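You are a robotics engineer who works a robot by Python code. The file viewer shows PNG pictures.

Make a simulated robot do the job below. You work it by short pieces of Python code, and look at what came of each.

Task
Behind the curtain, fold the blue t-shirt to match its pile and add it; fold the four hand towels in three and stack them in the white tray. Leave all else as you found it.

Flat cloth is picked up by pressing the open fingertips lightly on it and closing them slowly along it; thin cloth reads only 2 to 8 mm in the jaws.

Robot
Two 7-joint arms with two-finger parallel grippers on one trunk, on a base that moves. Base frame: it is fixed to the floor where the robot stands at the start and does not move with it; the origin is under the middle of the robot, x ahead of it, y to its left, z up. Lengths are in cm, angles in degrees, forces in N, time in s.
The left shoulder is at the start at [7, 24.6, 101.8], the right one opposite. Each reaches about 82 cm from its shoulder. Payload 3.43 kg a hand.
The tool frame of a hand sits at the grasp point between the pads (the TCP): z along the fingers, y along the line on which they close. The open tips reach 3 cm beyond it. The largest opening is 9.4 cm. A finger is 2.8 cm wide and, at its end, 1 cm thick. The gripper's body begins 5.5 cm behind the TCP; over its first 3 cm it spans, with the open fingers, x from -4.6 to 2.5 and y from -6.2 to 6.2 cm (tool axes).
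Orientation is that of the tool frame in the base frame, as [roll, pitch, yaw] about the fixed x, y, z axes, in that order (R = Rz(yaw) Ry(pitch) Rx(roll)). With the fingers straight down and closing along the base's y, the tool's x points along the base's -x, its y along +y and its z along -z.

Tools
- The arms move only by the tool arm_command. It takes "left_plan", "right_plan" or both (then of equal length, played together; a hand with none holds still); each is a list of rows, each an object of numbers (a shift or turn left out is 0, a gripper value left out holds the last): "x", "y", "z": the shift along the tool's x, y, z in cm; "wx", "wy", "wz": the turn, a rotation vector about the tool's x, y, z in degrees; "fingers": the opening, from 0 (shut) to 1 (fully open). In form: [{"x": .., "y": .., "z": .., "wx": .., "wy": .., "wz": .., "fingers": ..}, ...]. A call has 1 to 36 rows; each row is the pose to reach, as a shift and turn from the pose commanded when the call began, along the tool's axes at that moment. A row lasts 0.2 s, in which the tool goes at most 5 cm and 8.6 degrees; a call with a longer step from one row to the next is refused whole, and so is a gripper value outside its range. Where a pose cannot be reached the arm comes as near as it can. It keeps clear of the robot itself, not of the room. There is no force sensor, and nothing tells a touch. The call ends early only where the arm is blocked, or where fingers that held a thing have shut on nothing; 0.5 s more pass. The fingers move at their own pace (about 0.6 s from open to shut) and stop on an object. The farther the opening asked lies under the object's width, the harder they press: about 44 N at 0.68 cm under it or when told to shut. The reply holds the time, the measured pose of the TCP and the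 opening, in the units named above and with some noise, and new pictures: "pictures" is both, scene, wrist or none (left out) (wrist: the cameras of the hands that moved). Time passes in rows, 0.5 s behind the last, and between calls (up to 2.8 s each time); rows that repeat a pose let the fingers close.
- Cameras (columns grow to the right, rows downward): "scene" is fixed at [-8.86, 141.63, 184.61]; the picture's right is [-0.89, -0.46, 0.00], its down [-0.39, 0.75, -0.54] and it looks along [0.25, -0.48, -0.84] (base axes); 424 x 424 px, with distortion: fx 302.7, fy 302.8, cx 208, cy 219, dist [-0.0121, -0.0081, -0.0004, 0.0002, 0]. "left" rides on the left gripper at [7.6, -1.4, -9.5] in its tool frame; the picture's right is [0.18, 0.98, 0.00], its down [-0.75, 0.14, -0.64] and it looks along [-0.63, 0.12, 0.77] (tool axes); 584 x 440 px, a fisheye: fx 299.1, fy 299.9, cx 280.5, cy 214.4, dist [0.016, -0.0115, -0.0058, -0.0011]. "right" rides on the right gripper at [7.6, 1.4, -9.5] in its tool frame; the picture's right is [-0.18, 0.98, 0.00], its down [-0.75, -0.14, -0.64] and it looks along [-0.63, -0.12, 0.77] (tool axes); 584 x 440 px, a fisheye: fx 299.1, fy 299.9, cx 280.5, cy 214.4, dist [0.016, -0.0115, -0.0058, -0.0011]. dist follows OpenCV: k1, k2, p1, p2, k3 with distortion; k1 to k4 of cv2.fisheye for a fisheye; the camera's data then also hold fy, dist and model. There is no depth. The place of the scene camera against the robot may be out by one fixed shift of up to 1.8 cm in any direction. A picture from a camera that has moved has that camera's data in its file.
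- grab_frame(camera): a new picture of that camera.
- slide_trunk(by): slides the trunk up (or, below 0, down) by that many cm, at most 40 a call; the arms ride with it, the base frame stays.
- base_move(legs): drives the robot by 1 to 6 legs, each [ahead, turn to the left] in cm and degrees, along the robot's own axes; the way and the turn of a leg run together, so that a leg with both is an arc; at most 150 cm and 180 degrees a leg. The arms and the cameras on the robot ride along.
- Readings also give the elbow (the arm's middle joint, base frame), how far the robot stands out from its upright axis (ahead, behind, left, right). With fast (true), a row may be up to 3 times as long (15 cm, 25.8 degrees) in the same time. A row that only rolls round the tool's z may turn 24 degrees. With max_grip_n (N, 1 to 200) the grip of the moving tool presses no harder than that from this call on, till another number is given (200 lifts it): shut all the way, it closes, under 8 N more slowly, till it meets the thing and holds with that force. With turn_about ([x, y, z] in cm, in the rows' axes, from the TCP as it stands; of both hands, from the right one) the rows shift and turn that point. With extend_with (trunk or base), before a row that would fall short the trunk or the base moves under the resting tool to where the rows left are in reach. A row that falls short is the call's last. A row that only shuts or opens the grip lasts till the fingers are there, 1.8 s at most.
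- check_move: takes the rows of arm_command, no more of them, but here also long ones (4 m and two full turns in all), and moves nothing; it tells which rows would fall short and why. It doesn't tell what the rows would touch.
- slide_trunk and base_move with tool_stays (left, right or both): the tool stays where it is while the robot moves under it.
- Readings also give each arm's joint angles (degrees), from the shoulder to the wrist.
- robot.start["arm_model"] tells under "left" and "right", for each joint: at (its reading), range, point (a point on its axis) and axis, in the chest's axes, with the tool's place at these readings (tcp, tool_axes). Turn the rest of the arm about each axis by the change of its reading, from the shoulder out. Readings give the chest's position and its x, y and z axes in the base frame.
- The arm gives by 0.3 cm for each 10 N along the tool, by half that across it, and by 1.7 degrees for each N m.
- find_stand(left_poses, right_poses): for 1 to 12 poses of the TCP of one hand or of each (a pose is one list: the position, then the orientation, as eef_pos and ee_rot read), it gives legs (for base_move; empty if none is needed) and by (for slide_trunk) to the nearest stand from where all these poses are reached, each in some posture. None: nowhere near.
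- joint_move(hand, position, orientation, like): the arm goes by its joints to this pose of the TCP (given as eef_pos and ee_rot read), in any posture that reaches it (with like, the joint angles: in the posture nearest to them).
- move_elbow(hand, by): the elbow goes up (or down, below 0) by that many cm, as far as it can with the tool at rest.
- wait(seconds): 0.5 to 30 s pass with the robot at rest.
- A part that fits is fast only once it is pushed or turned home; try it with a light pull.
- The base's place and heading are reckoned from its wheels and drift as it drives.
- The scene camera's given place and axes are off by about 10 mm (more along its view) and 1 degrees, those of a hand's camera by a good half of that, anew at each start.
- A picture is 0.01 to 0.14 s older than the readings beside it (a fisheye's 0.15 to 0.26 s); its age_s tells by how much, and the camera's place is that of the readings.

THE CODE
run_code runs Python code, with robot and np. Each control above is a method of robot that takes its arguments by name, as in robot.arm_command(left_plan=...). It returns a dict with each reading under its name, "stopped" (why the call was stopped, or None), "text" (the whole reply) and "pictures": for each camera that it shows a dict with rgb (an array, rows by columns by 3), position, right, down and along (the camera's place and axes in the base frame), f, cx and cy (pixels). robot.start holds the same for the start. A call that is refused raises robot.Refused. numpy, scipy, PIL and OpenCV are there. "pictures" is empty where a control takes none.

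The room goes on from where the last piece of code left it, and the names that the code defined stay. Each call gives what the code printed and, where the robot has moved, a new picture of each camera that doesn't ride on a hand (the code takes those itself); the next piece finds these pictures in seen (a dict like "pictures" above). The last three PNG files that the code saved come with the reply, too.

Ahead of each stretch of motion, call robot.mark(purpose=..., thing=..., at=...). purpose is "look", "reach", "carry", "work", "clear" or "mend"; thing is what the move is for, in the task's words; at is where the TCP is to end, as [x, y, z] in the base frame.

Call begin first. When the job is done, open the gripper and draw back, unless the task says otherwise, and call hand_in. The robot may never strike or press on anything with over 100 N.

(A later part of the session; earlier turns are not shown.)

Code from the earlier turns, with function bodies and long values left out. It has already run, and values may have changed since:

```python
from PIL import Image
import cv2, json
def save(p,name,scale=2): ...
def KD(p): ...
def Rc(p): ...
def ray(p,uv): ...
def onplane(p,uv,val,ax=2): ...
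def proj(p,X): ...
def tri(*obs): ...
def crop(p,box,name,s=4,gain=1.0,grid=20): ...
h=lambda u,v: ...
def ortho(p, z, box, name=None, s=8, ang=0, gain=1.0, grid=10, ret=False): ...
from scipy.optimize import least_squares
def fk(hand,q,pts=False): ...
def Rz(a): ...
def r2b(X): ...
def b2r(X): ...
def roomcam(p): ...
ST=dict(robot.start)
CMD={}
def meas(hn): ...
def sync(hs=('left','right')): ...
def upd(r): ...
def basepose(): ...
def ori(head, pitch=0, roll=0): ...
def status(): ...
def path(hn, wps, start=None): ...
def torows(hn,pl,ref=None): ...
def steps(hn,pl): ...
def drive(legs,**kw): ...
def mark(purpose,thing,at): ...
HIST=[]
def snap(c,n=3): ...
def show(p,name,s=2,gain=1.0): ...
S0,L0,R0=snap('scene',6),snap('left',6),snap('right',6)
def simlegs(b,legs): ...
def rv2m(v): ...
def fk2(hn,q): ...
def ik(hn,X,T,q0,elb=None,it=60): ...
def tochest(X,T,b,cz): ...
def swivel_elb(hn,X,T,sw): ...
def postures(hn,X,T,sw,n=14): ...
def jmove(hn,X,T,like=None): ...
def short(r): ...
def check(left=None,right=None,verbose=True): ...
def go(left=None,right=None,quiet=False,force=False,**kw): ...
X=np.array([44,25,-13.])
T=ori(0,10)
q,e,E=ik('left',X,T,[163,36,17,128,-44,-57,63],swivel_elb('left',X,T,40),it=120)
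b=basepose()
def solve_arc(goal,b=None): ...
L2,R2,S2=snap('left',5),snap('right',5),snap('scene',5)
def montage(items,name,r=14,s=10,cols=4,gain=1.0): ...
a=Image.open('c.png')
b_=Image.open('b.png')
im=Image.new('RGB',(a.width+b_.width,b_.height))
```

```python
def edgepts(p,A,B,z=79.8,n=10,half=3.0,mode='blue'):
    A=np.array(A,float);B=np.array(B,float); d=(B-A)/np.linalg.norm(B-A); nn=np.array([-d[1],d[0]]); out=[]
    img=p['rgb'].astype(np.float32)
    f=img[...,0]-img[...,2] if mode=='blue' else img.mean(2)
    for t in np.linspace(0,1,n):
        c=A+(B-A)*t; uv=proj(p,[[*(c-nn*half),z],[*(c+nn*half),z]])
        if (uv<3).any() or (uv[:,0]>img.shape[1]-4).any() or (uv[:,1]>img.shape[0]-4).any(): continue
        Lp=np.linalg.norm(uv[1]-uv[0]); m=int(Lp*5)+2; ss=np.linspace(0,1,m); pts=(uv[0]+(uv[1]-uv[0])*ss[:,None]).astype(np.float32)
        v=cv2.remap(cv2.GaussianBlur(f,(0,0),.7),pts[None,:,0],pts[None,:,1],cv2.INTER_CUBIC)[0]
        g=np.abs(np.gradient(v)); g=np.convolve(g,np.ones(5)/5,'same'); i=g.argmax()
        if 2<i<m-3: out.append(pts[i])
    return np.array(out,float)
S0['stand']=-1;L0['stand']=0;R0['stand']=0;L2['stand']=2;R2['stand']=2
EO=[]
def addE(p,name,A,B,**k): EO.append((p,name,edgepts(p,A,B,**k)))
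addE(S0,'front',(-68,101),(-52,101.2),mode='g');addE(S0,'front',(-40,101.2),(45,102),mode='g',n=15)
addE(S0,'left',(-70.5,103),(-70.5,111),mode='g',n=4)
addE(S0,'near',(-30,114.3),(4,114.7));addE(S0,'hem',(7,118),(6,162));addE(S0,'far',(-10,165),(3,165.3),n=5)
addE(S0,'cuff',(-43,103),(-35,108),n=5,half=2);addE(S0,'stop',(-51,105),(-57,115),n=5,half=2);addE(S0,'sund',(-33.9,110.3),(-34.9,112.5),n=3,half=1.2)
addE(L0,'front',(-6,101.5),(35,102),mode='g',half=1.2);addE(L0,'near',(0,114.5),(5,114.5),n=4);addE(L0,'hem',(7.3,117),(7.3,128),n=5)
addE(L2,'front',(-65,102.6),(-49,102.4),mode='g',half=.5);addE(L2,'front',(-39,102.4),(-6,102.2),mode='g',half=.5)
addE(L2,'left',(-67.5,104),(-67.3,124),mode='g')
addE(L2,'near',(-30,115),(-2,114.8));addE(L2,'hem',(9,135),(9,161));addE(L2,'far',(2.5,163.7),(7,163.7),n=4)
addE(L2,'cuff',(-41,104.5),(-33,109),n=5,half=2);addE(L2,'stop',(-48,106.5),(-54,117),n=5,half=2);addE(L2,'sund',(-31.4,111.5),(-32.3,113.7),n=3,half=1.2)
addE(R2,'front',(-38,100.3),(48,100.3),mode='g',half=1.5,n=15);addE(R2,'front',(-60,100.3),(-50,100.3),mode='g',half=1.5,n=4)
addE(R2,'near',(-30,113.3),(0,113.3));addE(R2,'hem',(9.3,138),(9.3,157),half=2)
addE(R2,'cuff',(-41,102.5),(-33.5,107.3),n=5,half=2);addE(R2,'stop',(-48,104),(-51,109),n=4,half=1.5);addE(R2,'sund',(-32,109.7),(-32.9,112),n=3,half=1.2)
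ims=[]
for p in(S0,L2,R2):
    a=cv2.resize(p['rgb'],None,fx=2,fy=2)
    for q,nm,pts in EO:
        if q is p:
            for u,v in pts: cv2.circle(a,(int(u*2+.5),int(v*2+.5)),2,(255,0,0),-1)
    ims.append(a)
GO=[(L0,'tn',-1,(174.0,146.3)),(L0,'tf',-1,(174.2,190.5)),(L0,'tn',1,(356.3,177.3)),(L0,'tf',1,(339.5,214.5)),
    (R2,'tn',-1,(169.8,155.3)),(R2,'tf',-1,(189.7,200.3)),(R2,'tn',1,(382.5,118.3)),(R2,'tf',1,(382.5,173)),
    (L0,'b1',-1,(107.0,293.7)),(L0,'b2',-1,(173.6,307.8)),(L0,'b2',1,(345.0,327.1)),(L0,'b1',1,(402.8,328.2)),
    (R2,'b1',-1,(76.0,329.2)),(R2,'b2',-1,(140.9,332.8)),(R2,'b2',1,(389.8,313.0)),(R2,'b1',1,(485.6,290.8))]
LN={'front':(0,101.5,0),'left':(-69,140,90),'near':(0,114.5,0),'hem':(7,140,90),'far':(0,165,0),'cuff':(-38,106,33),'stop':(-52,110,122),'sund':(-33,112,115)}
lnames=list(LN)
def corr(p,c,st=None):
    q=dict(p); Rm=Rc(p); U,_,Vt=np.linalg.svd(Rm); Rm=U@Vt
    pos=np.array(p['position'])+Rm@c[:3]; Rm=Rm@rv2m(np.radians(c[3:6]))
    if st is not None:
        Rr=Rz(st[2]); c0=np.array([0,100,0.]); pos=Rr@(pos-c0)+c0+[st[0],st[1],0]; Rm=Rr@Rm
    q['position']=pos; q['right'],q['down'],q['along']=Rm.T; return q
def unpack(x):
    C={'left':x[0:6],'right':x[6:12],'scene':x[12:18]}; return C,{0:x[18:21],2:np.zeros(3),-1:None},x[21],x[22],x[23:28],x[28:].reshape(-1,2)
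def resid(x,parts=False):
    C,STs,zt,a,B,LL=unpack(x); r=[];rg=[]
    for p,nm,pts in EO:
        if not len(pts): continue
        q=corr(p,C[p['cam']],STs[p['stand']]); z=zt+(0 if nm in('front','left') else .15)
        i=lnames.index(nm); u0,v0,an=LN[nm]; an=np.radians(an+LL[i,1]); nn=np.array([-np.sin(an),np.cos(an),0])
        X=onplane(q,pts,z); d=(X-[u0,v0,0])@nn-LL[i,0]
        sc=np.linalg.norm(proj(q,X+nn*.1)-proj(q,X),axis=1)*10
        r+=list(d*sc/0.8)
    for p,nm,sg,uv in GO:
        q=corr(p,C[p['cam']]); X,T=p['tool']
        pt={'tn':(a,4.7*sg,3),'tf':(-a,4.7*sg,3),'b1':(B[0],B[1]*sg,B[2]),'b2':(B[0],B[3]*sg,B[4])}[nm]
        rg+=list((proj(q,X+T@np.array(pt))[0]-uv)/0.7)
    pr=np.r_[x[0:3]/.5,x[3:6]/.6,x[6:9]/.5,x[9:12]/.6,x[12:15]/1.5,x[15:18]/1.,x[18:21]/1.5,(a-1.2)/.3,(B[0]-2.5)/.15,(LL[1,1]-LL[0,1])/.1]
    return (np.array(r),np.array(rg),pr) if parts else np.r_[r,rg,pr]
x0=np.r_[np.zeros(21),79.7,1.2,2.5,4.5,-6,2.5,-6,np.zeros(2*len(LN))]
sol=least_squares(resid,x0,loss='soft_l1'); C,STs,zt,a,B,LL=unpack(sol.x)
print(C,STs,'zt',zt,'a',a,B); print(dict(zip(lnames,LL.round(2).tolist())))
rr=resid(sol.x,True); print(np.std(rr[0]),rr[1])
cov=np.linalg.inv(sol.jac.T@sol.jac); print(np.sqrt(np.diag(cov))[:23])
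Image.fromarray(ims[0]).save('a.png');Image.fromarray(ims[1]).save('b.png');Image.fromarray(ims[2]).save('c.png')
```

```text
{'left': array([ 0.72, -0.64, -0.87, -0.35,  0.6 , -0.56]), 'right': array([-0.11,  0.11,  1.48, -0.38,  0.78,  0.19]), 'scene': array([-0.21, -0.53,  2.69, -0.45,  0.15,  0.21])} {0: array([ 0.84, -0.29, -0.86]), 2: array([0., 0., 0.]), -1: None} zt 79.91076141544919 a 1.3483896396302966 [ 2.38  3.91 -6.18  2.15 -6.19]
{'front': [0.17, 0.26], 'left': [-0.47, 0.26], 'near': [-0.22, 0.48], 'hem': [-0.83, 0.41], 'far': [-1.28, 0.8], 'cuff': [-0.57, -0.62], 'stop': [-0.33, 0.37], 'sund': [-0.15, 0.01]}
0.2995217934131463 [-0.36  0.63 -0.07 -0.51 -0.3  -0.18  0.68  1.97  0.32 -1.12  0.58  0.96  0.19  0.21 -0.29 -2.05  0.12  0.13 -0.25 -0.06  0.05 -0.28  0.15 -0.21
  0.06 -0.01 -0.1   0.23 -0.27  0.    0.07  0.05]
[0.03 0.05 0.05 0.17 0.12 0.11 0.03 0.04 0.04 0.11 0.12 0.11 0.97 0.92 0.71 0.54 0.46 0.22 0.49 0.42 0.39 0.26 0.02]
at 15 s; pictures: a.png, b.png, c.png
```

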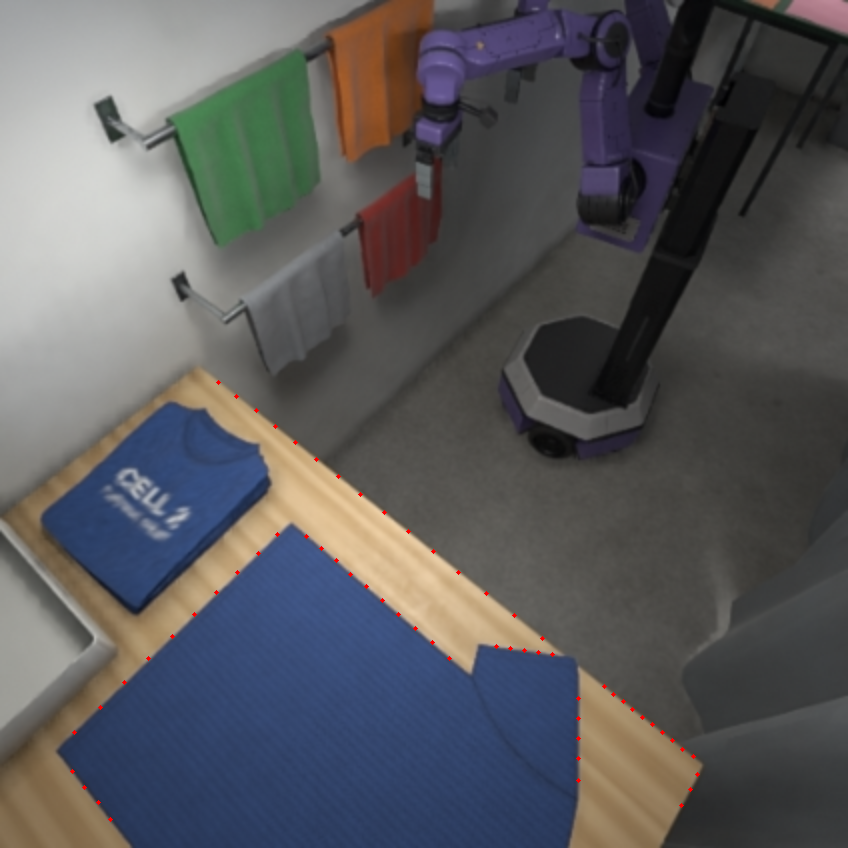

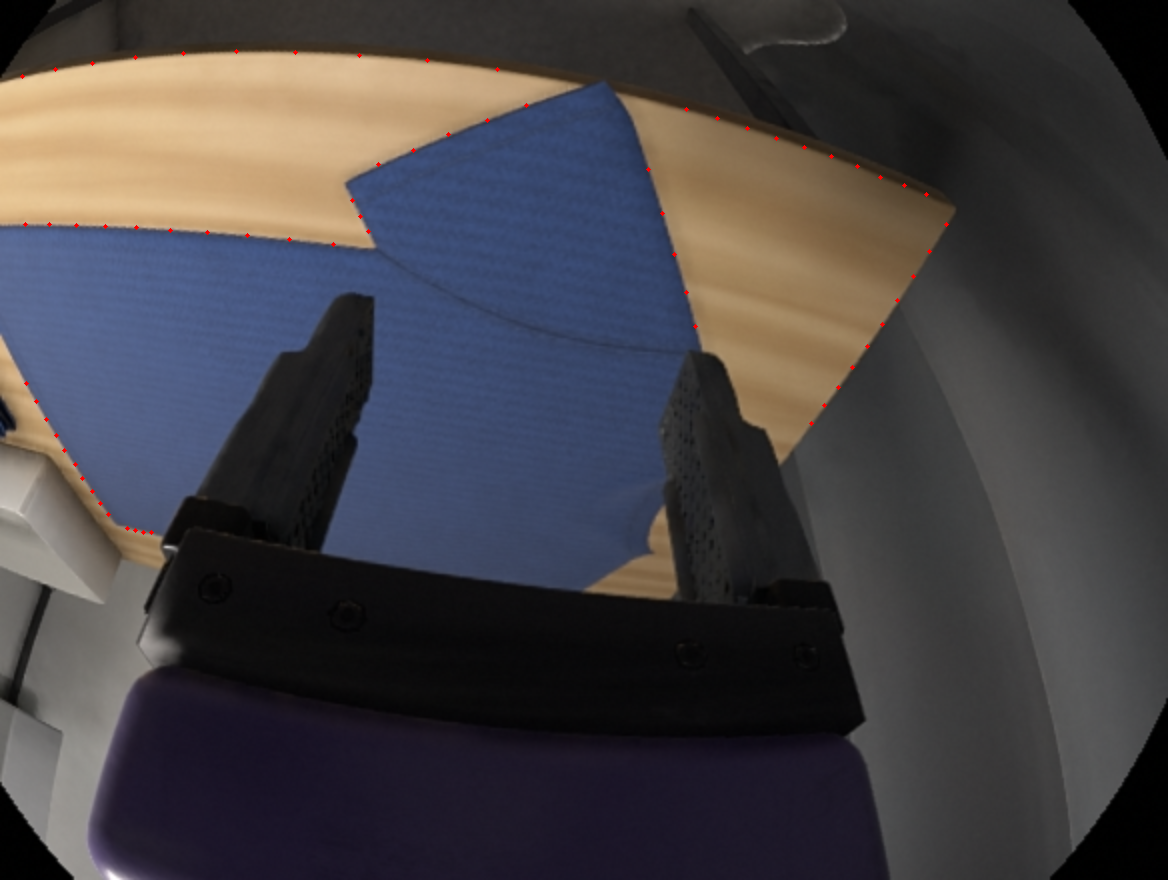

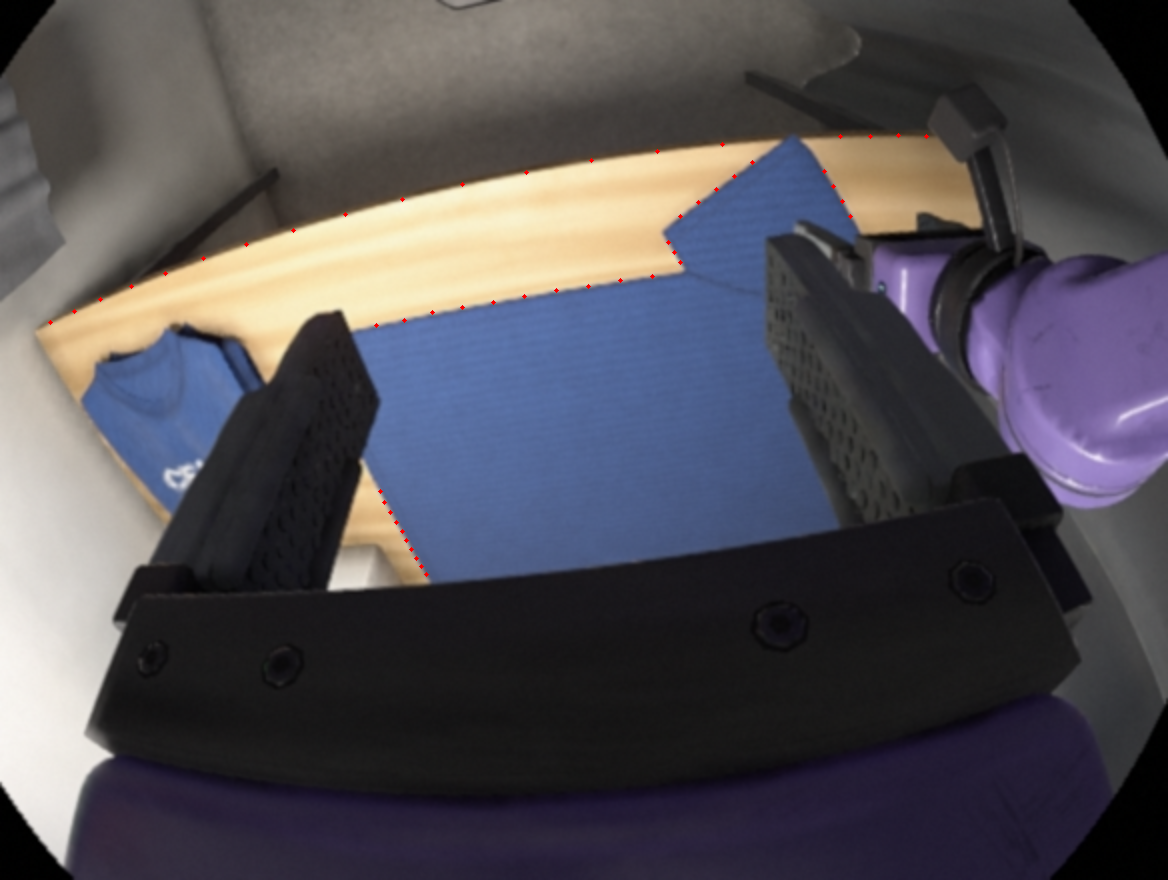

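```python
CAL={k:v.copy() for k,v in C.items()}; ZT=79.95
SC=corr(S0,CAL['scene'])
L0c,R0c=corr(L0,CAL['left'],STs[0]),corr(R0,CAL['right'],STs[0]); L2c,R2c=corr(L2,CAL['left']),corr(R2,CAL['right'])
S0c=dict(SC)
def snap(c,n=3):
    ps=[robot.grab_frame(camera=c)['pictures'][c] for _ in range(n)]
    p=dict(ps[-1]); p['rgb']=np.mean([q['rgb'].astype(float) for q in ps],0).round().astype(np.uint8)
    if c=='scene':
        q=dict(SC); q['rgb']=p['rgb']; p=q
    else:
        p=corr(roomcam(p),CAL[c]); p['tool']=meas(c); p['w']=ST[c+'_width']
    p['cam']=c; p['t']=ST['t']; HIST.append(p); return p
ortho(S0c,80.1,(-75,55,95,185),'a.png',10,grid=5)
ortho(L2c,80.1,(-75,55,95,185),'b.png',10,grid=5)
print('tray bottom corner',tri((S0c,(58,325)),(L2c,h(104,602))),onplane(L2c,[h(48,457),h(122,556)],80))
print('tray rim corner',tri((S0c,(47.5,318.5)),(L2c,h(22,515))))
print('pile collar',tri((S0c,(101.5,204)),(L0c,(474.5,245)),(R2c,h(98,364))),tri((S0c,(128.5,222)),(L0c,(514,197)),(R2c,h(170,330))))
print('pile far',tri((S0c,(20.5,259)),(L0c,(523,282))),tri((S0c,(68,304)),(L0c,(580,219))))
print('pile print',tri((S0c,(60.5,237)),(L0c,(515,264))),tri((S0c,(92,256)),(L0c,(553,222))))
ortho(S0c,82,(5,55,100,155),'c.png',16,grid=5);
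```

```text
tray bottom corner (array([ -0.21, 148.35,  96.72]), array([4.53, 4.53])) [[ 12.7  149.22  80.  ]
 [ 12.38 175.52  80.  ]]
tray rim corner (array([ 12.22, 148.83,  88.81]), array([0.3, 0.3]))
pile collar (array([ 38.63, 109.12,  81.84]), array([0.36, 0.05, 0.39])) (array([ 23.79, 107.73,  81.82]), array([0.39, 0.03, 0.4 ]))
pile far (array([ 42.13, 143.88,  82.59]), array([0.35, 0.35])) (array([ 15.08, 142.4 ,  82.35]), array([0.1, 0.1]))
pile print (array([ 37.78, 128.95,  83.19]), array([0., 0.])) (array([ 21.81, 126.18,  84.02]), array([0.12, 0.12]))
at 15 s; pictures: a.png, b.png, c.png
```

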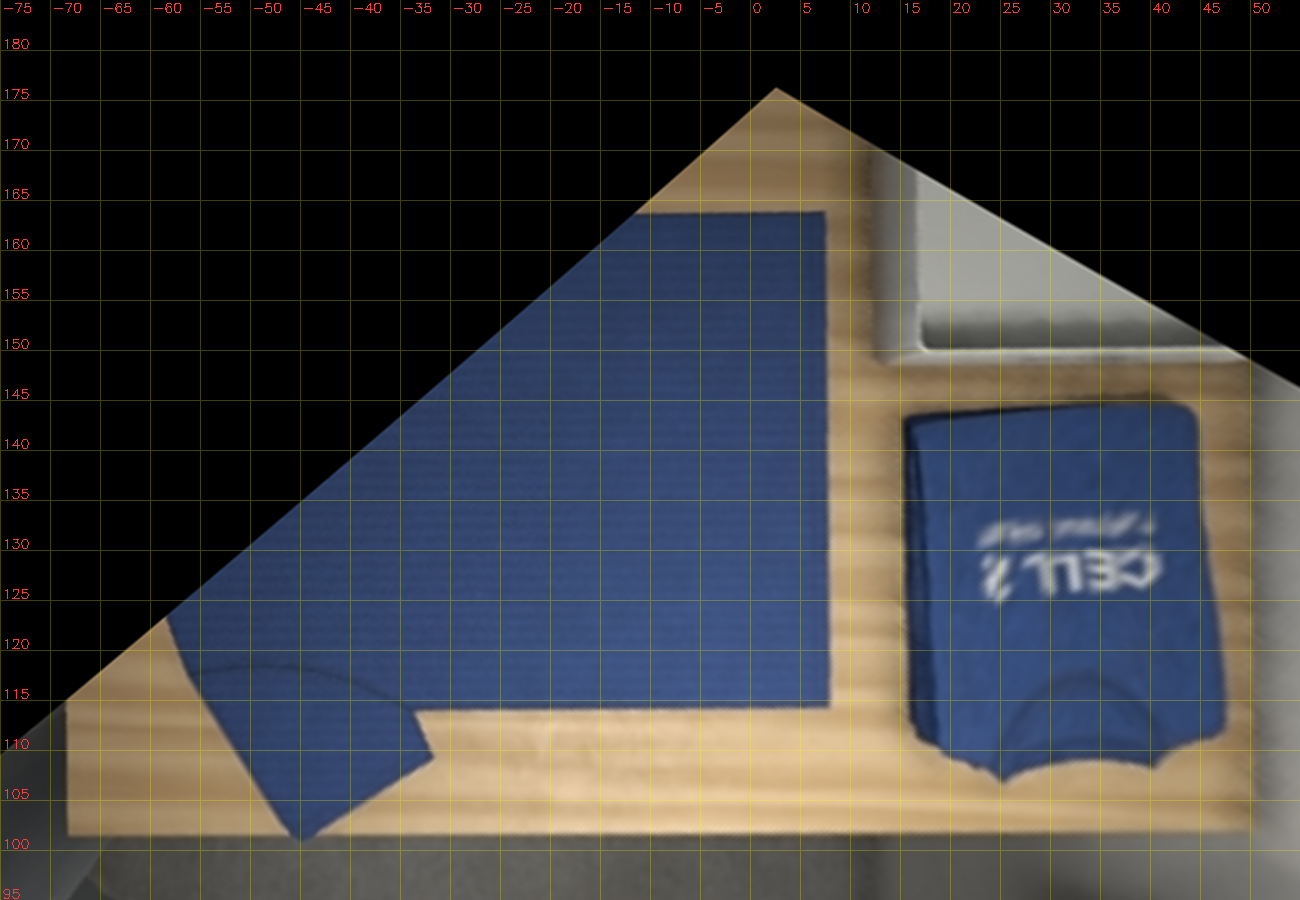

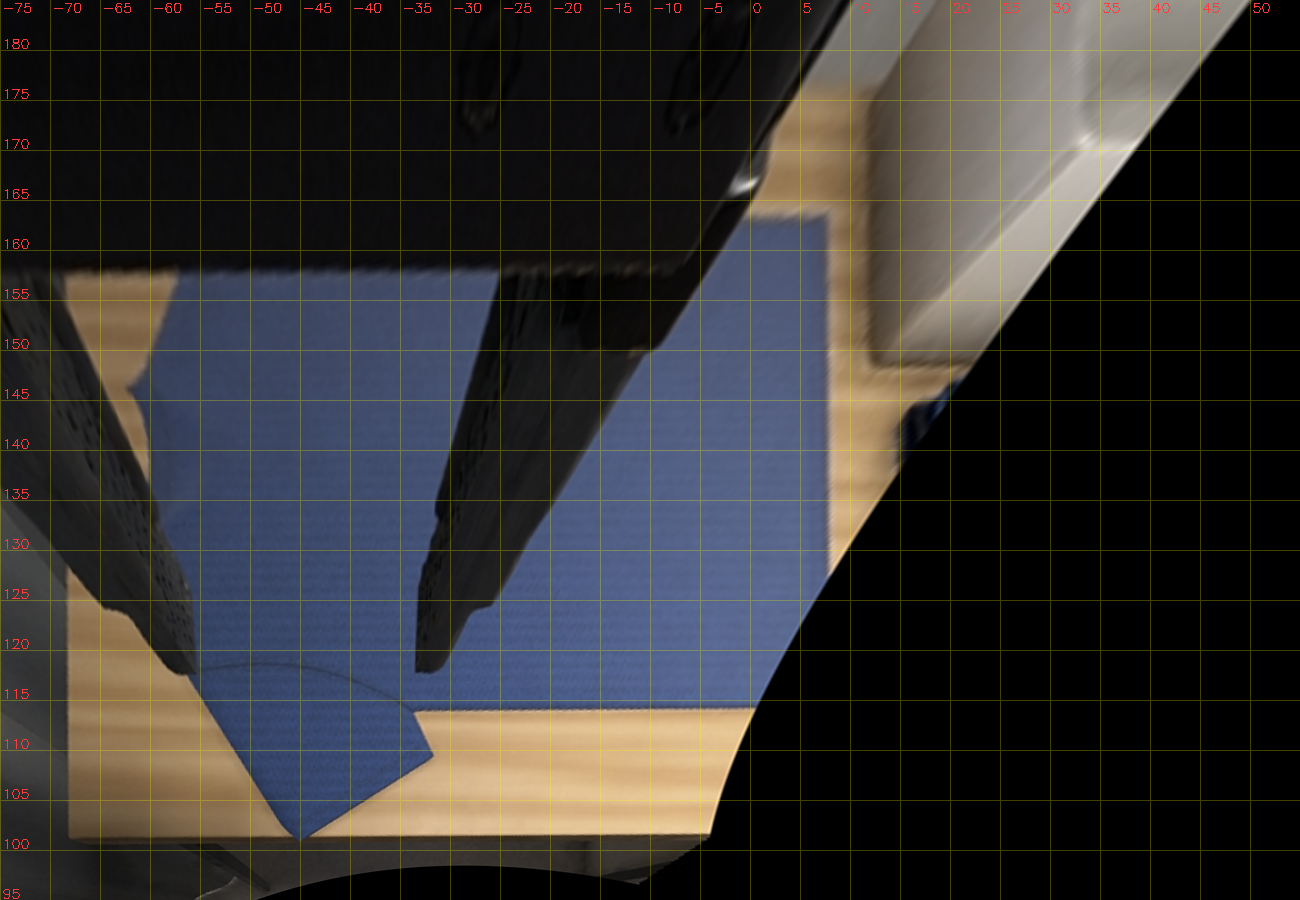

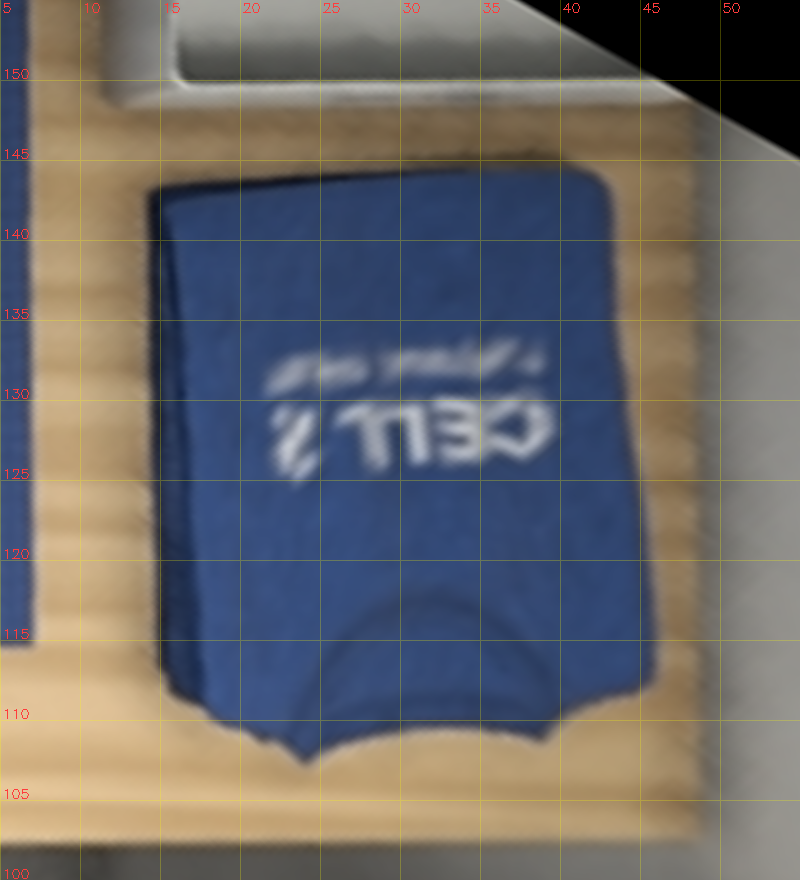

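```python
def tipz(T,w=0):
    # how far the lowest fingertip corner lies under the TCP
    c=np.array([[sx*1.35,sy*y,3] for sx in(-1,1) for sy in(-1,1) for y in(w/2,w/2+.6)]); return -(c@T.T)[:,2].min()
Tg=ori(90,15); zc=ZT+.2+tipz(Tg); print(zc)
gl=np.array([-44.3,105.0,zc]); gr=np.array([4.2,116.6,zc])
pl=path('left',[(14,gl+[0,-.5,4],Tg,4.6)])
pr=path('right',[(8,[-6,106,104],ori(90,10),6),(6,gr+[0,-.5,4],Tg,4.6)])
if check(pl,pr):
    mark('reach','blue t-shirt',gl)
    go(pl,pr)
    L3,R3=snap('left'),snap('right'); show(L3,'a.png');show(R3,'b.png')
    a=ortho(L3,80.1,(-60,-25,98,125),None,20,grid=5); b_=ortho(R3,80.1,(-15,20,108,135),None,20,grid=5)
    Image.fromarray(np.hstack([a,b_])).save('c.png')
```

```text
83.39718318975561
left 14 rows, max step 1.1 cm 0.4 deg
right 14 rows, max step 4.0 cm 1.3 deg
every row is in reach
t 18.8 stopped None base [-17.9   58.09  90.2 ] chest z 115.78 out [61.0, 27.0, 47.0, 49.0]
  left [-44.28 104.4   87.37] err [ 0.02 -0.1  -0.03] rot err 0.1 w 4.49 elbow [-58.11  83.68 132.  ] q [137.  33.  14. 121. -82. -33.  78.]
  right [  4.22 116.08  87.42] err [ 0.02 -0.02  0.02] rot err 0.3 w 4.49 elbow [ 23.09  88.38 121.7 ] q [ 109.   40.   48.   94.   75.   59. -143.]
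at 19 s; pictures: scene, a.png, b.png, c.png
```

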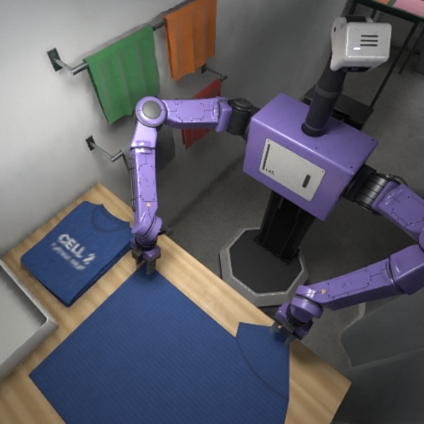

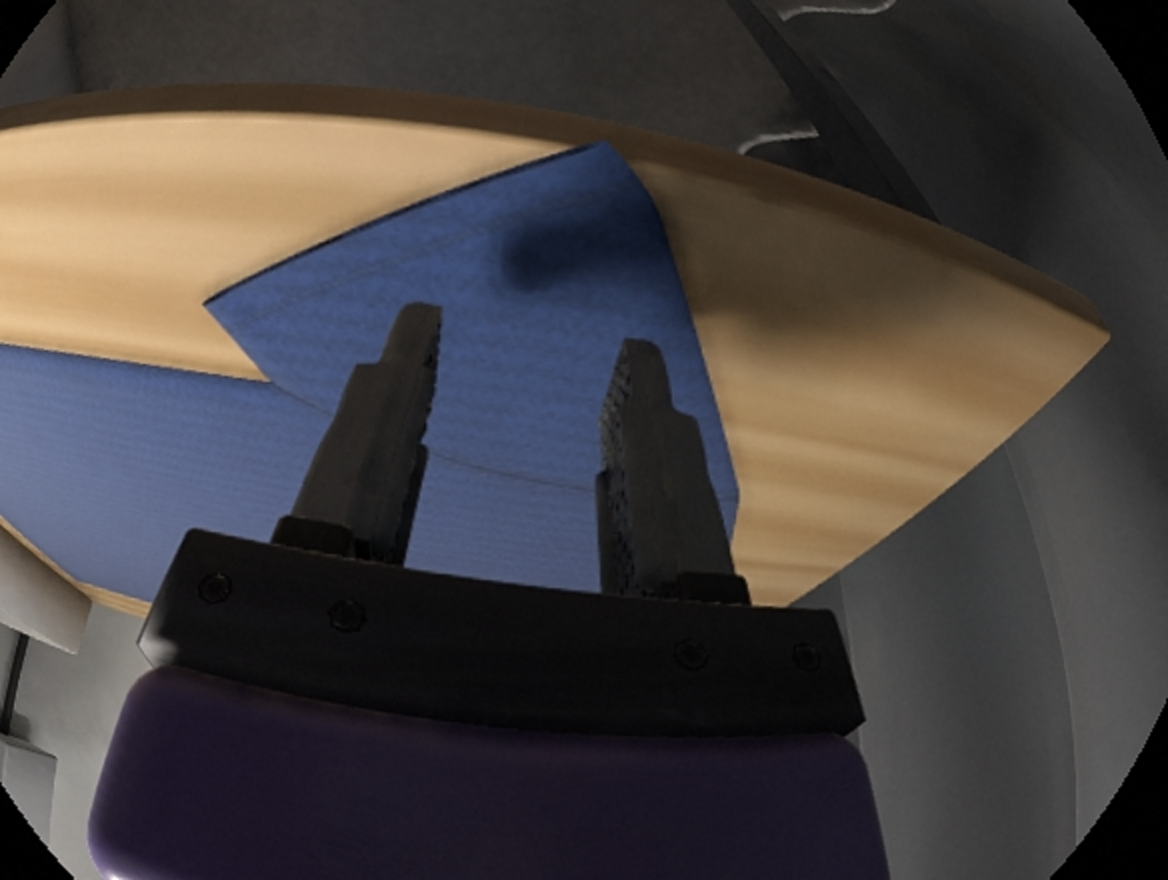

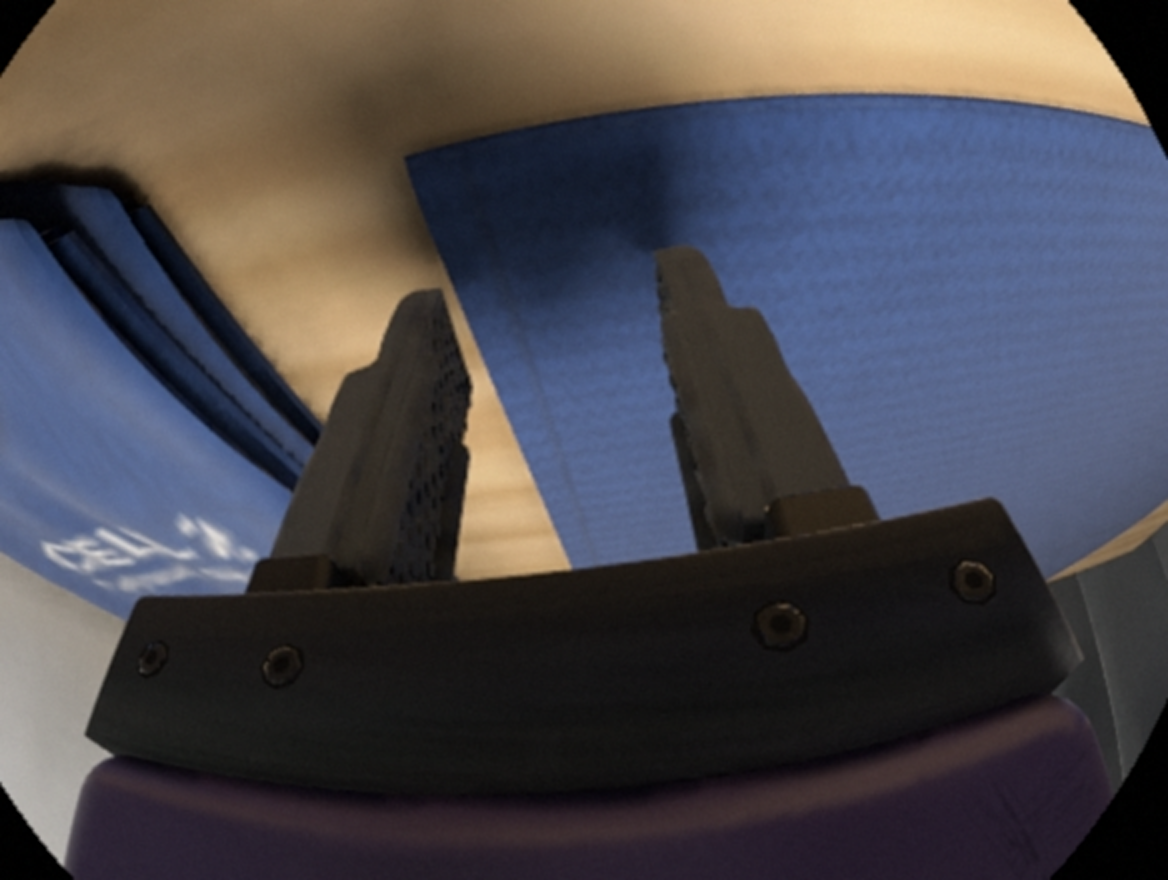

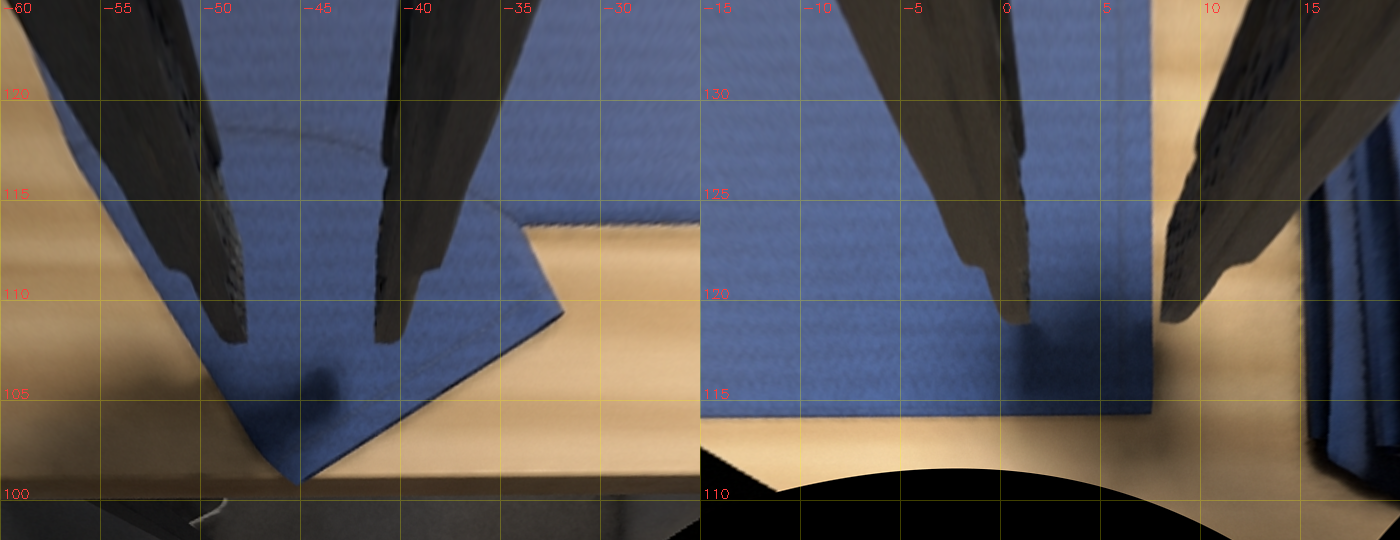

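```python
print(tri((L2c,h(346,184)),(L3,h(204,302)),(R2c,h(664,232))),tri((L2c,h(376,248)),(L3,h(271,381)),(R2c,h(685,271))))
gl=np.array([-44.6,104.9,zc]); gr=np.array([4.0,116.7,zc])
pl=path('left',[(4,gl+[0,0,.5],None,None),(3,gl+[0,0,-.3],None,None)])
pr=path('right',[(4,gr+[0,0,.5],None,None),(3,gr+[0,0,-.3],None,None)])
go(pl,pr)
L4,R4=snap('left'),snap('right'); show(L4,'a.png');show(R4,'b.png')
```

```text
(array([-31.85, 109.47,  80.04]), array([0.09, 0.1 , 0.09])) (array([-33.69, 114.13,  79.74]), array([0.09, 0.06, 0.03]))
t 20.4 stopped None base [-17.9   58.09  90.2 ] chest z 115.8 out [61.0, 27.0, 46.0, 48.0]
  left [-44.59 104.79  83.42] err [ 0.01 -0.11  0.32] rot err 0.1 w 4.49 elbow [-57.15  86.16 129.7 ] q [130.  31.  13. 117. -91. -29.  84.]
  right [  3.99 116.68  83.5 ] err [-0.01 -0.02  0.4 ] rot err 0.4 w 4.49 elbow [ 21.99  89.56 119.5 ] q [ 103.   37.   48.   90.   74.   55. -140.]
at 21 s; pictures: scene, a.png, b.png
```

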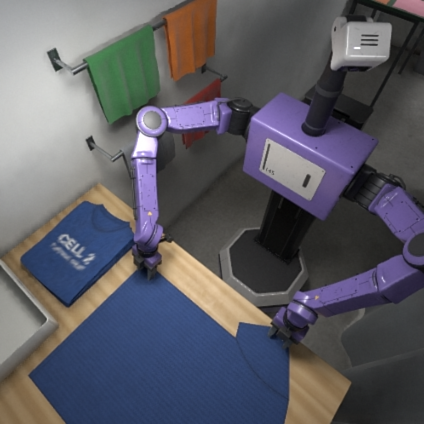

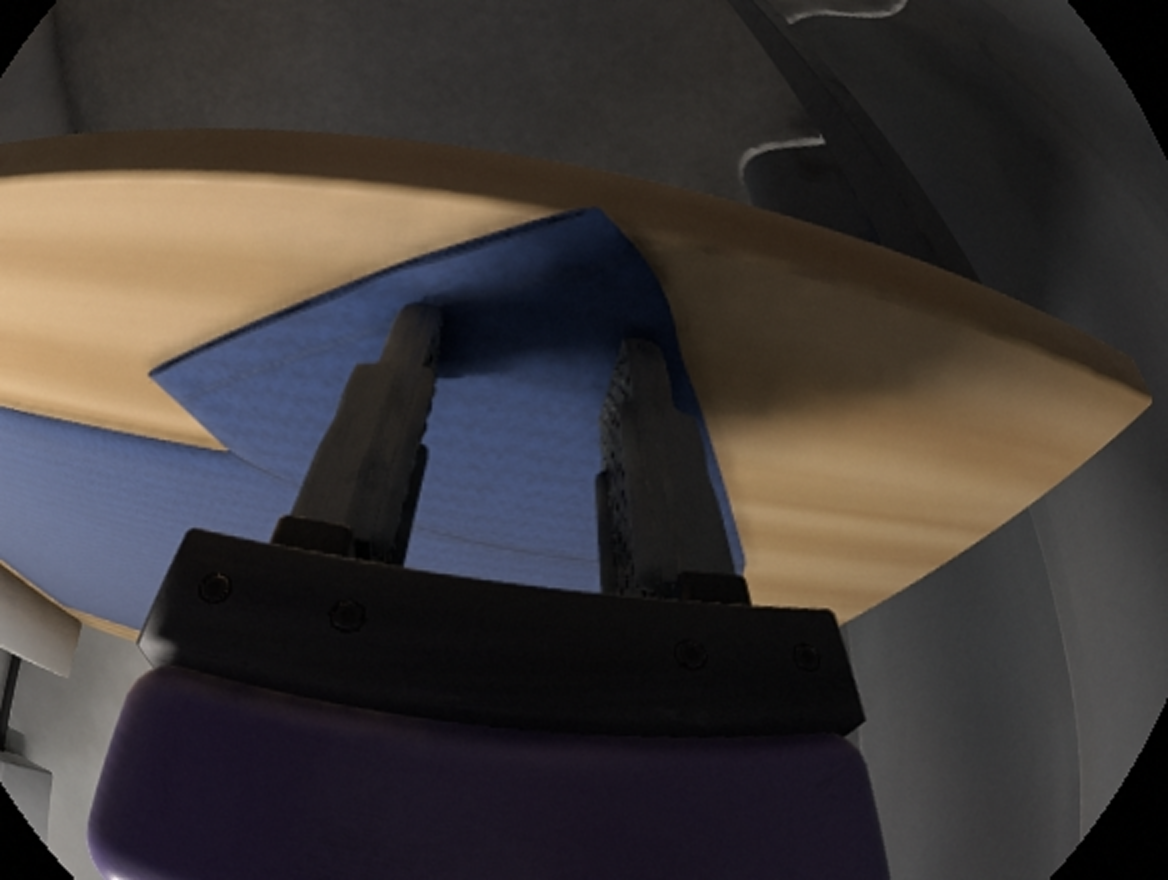

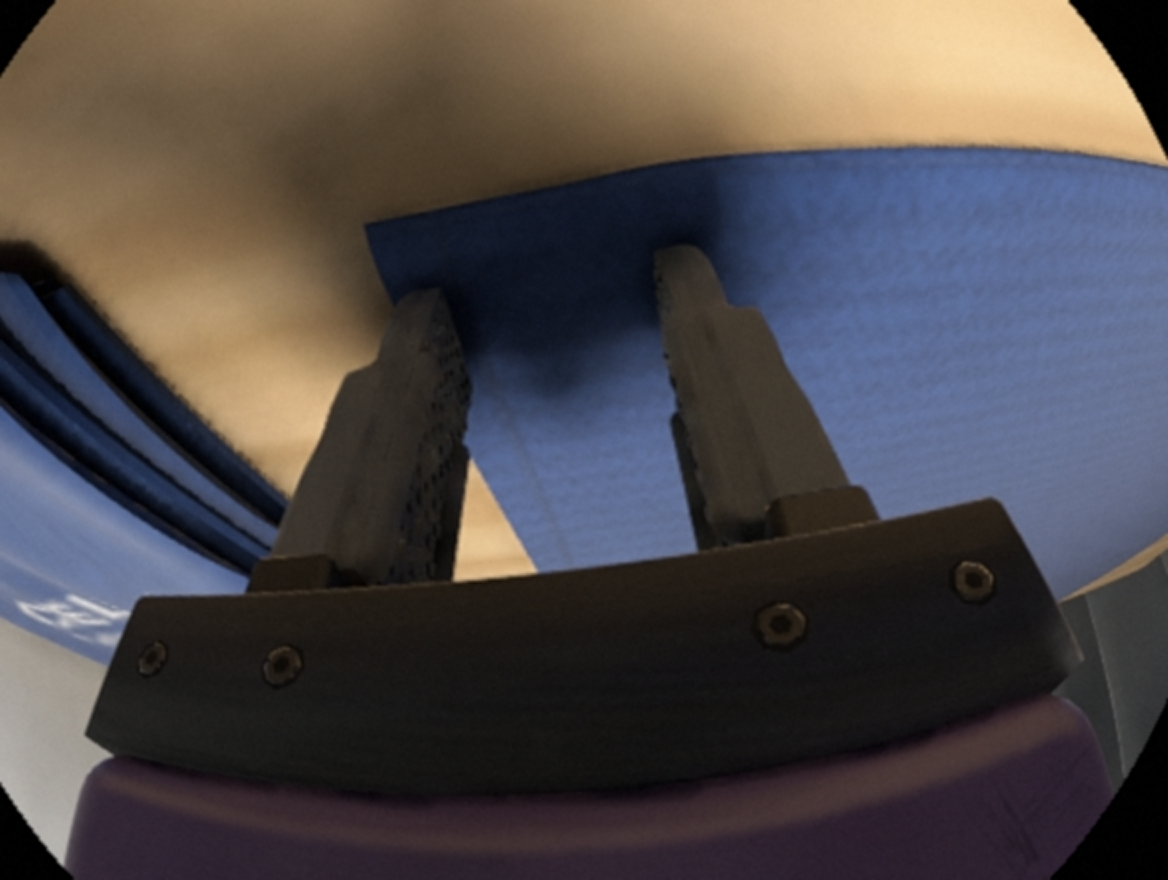

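```python
pl=path('left',[(8,gl+[0,0,-.2],None,0),(2,None,None,0)])
pr=path('right',[(8,gr+[-1.8,0,-.15],None,0),(2,None,None,0)])
go(pl,pr)
L5,R5=snap('left'),snap('right'); show(L5,'a.png',2,1.3);show(R5,'b.png',2,1.3)
```

```text
t 24.1 stopped None base [-17.9   58.09  90.2 ] chest z 115.78 out [61.0, 27.0, 46.0, 47.0]
  left [-44.54 104.82  83.44] err [ 0.06 -0.08  0.24] rot err 0.3 w 0.3 elbow [-57.15  86.16 129.7 ] q [130.  31.  13. 117. -92. -28.  84.]
  right [  2.21 116.64  83.53] err [ 0.01 -0.06  0.28] rot err 0.3 w 0.33 elbow [ 21.02  90.15 119.5 ] q [ 103.   35.   48.   89.   74.   55. -138.]
at 24 s; pictures: scene, a.png, b.png
```

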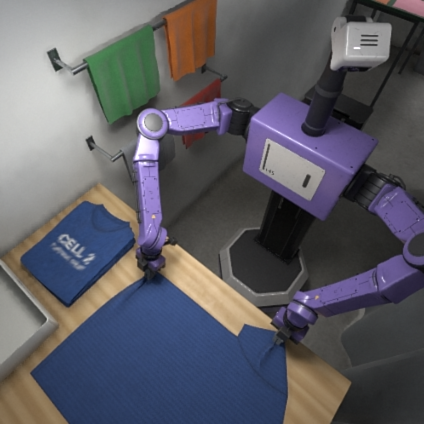

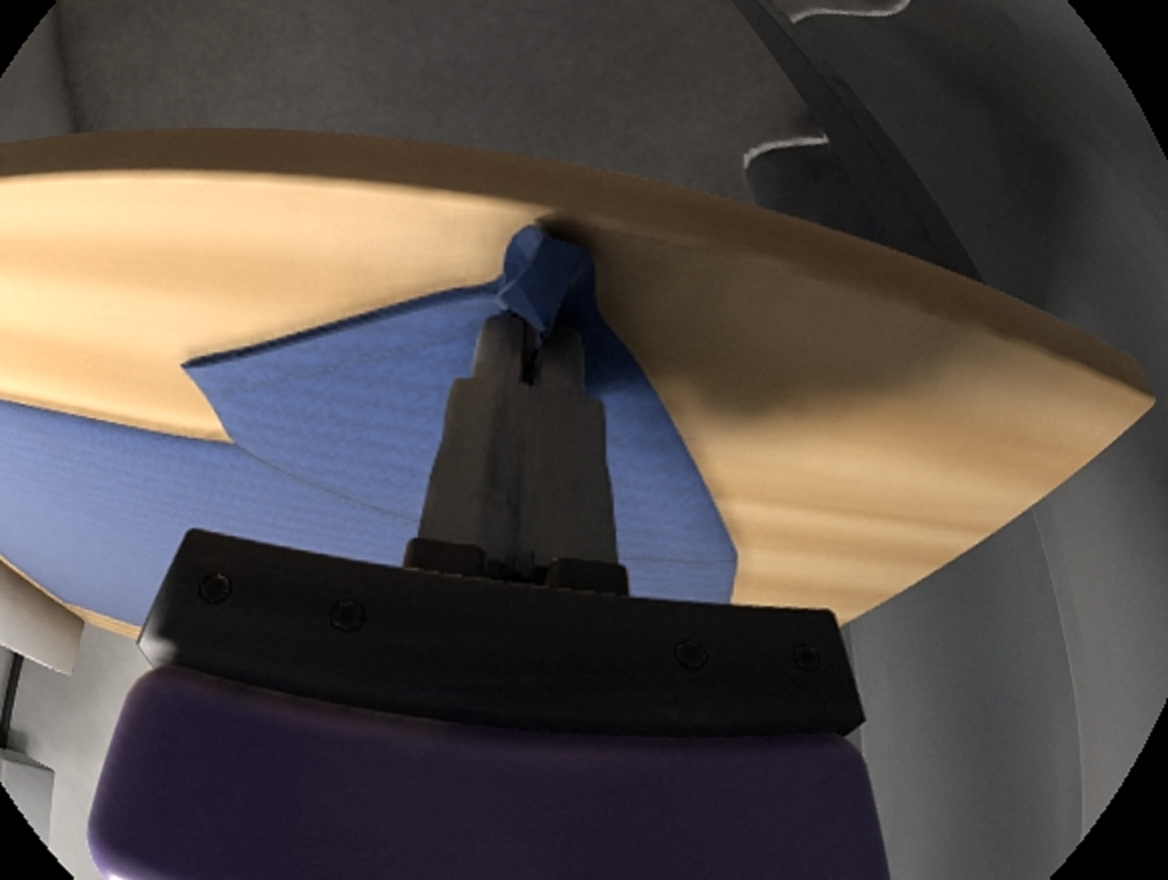

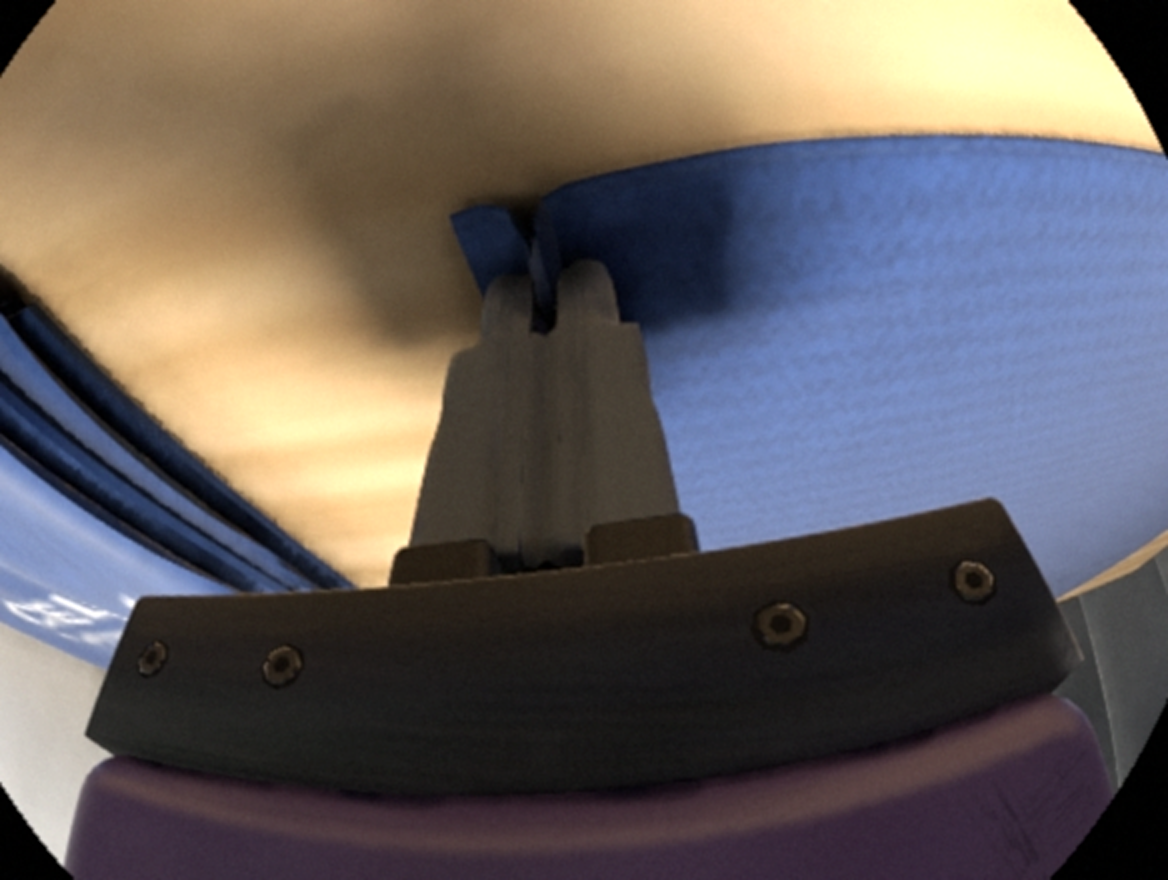

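```python
def tcp_from(G,T,g=(-1.35,0,3)): return np.array(G,float)-T@np.array(g,float)
def arcpose(phi,u,v0,v1,p0,p1,zend=1.6,k=0.95,g=(-1.35,0,3),z0=0.9):
    f=phi/180; T=ori(90,p0+(p1-p0)*f); r=(v1-v0)/2
    G=[u,(v0+v1)/2-r*np.cos(np.radians(phi)),ZT+z0+(zend-z0)*f+k*abs(r)*np.sin(np.radians(phi))]
    return [tcp_from(G,T,g),T,0]
aL=lambda ph:arcpose(ph,-44.6,107.0,141.8,15,-62)
aR=lambda ph:arcpose(ph,2.2,118.8,130.8,15,-55,zend=1.8)
def ease(a,b,n): 
    t=np.arange(1,n+1)/n; return a+(b-a)*(0.5*t+0.5*(3*t*t-2*t**3))
print(aL(0)[0],CMD['left'][0],aR(0)[0],CMD['right'][0])
phs=ease(0,62,9); pl=[aL(p) for p in phs]; pr=[aR(p) for p in phs]
print(pl[-1][0]-19*pl[-1][1][:,2],pr[-1][0]-19*pr[-1][1][:,2])
if check(pl,pr):
    mark('work','blue t-shirt',aL(180)[0])
    go(pl,pr)
```

```text
[-44.6  104.92  83.4 ] [-44.6 104.9  83.2] [  2.2  116.72  83.4 ] [  2.2  116.7   83.25]
[-44.6  119.3  117.51] [  2.2  124.13 108.13]
left 9 rows, max step 2.7 cm 3.7 deg
right 9 rows, max step 1.1 cm 3.3 deg
right hand would fall short: row 7, 8, 9 (row 7: joint 7 at its end (1 is at the shoulder); short by 0.6 cm and 2.0 degrees; another posture of the arm reaches the last pose; with extend_with the robot looks for a place from which the rows are in reach)
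at 24 s; pictures: scene
```

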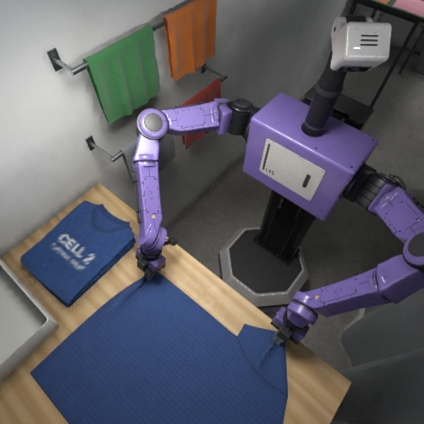

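```python
def scan(hn,X,T,b,cz,q0,sws=(0,15,30,45,60,75)):
    Xc,Tc=tochest(X,T,b,cz)
    for sw in sws:
        q,e,E=ik(hn,Xc,Tc,q0,swivel_elb(hn,Xc,Tc,sw),it=90); print('  ',sw,q.round(0),'e %.1f'%e,(Rz(b[2])@E+[b[0],b[1],cz]).round(0))
for ph,bv in((45,58),(45,80),(120,80),(120,101),(180,101)):
    X,T,_=aR(ph); print('R',ph,bv); scan('right',X,T,(-17.9,bv,90),115.8,ST['right_joint angles'],(0,20,40,60))
    X,T,_=aL(ph); print('L',ph,bv); scan('left',X,T,(-17.9,bv,90),115.8,ST['left_joint angles'],(20,50))
```

```text
R 45 58
   0 [ 111.   14.   30.   64.  121.   70. -171.] e 1.8 [ 12.  93. 123.]
   20 [ 109.   16.   34.   64.  117.   71. -171.] e 1.4 [ 13.  93. 123.]
   40 [ 107.   19.   41.   64.  108.   75. -171.] e 0.8 [ 14.  92. 122.]
   60 [ 100.   25.   56.   64.   90.   83. -171.] e 0.3 [ 17.  92. 119.]
L 45 58
   20 [138.  17.  11.  93.  -8. -63.  31.] e 0.0 [-50.  86. 134.]
   50 [128.  38.  35.  93. -34. -79.  54.] e 0.0 [-59.  85. 128.]
R 45 80
   0 [ 144.   -0.    8.  124.  163.   26. -170.] e 0.0 [  6. 106. 138.]
   20 [ 141.   14.   14.  124.  128.   33. -145.] e 0.0 [ 13. 107. 136.]
   40 [ 135.   31.   24.  124.   99.   49. -134.] e 0.0 [ 21. 107. 132.]
   60 [ 122.   47.   39.  124.   78.   68. -134.] e 0.0 [ 27. 106. 125.]
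L 45 80
   20 [169.  21.  -2. 143. -26. -41.  38.] e 0.4 [-53.  95. 142.]
   50 [169.  51.   3. 143. -49. -67.  68.] e 0.4 [-65.  93. 133.]
R 120 80
   0 [ 110.   24.   40.   78.  109.  100. -171.] e 3.8 [ 17. 113. 123.]
   20 [ 109.   26.   43.   78.  105.  102. -171.] e 3.6 [ 17. 113. 122.]
   40 [ 106.   28.   47.   78.  100.  105. -171.] e 3.3 [ 18. 113. 121.]
   60 [ 101.   31.   55.   78.   91.  110. -171.] e 3.1 [ 20. 113. 119.]
L 120 80
   20 [ 117.   12.   17.   55.   26. -125.   51.] e 0.0 [-47. 114. 126.]
   50 [ 109.   24.   45.   55.    9. -136.   69.] e 0.0 [-52. 114. 123.]
R 120 101
   0 [ 141.   12.   13.  130.  148.   55. -171.] e 0.1 [ 12. 128. 136.]
   20 [ 141.   14.   13.  130.  145.   56. -169.] e 0.0 [ 13. 128. 136.]
   40 [ 135.   32.   22.  130.  119.   67. -154.] e 0.0 [ 21. 128. 132.]
   60 [ 123.   49.   36.  130.   98.   83. -148.] e 0.0 [ 27. 127. 125.]
L 120 101
   20 [152.  20.   6. 119.   6. -87.  40.] e 0.0 [-52. 123. 139.]
   50 [ 144.   46.   23.  119.   -9. -103.   68.] e 0.0 [-63. 122. 131.]
R 180 101
   0 [ 107.   28.   32.   99.  117.   97. -171.] e 1.9 [ 19. 134. 121.]
   20 [ 106.   29.   34.   99.  115.   98. -171.] e 1.7 [ 19. 134. 120.]
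   40 [ 103.   32.   37.   99.  111.  100. -171.] e 1.2 [ 21. 133. 119.]
   60 [  96.   38.   48.   99.  100.  107. -171.] e 0.4 [ 23. 132. 116.]
L 180 101
   20 [  97.   13.   17.   59.   29. -129.   54.] e 0.0 [-48. 137. 116.]
   50 [  88.   26.   45.   59.   14. -142.   75.] e 0.0 [-53. 135. 113.]
at 24 s; pictures: none, as the robot has not moved
```

```python
def aR(ph):
    X,T,_=arcpose(ph,2.2,118.8,130.8,15,-52,zend=2.2); G=X+T@np.array([-1.35,0,3])
    T=T@Rz(18*min(1,ph/40)); return [tcp_from(G,T),T,0]
phs=ease(0,58,9); pl=[aL(p) for p in phs]; pr=[aR(p) for p in phs]
if check(pl,pr):
    mark('work','blue t-shirt',aL(180)[0])
    go(pl,pr)
    show(snap('left'),'a.png');show(snap('right'),'b.png')
```

```text
left 9 rows, max step 2.5 cm 3.4 deg
right 9 rows, max step 1.0 cm 4.7 deg
every row is in reach
t 26.5 stopped None base [-17.9   58.09  90.2 ] chest z 115.77 out [69.0, 27.0, 44.0, 40.0]
  left [-44.54 114.27  98.32] err [ 0.06 -0.09  0.04] rot err 0.3 w 0.3 elbow [-54.56  87.8  129.4 ] q [126.  27.  31.  77. -16. -88.  47.]
  right [  1.77 120.62  89.29] err [-0.01 -0.07  0.06] rot err 0.3 w 0.33 elbow [ 13.81  93.28 118.8 ] q [ 100.   20.   53.   55.   95.   89. -162.]
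at 27 s; pictures: scene, a.png, b.png
```

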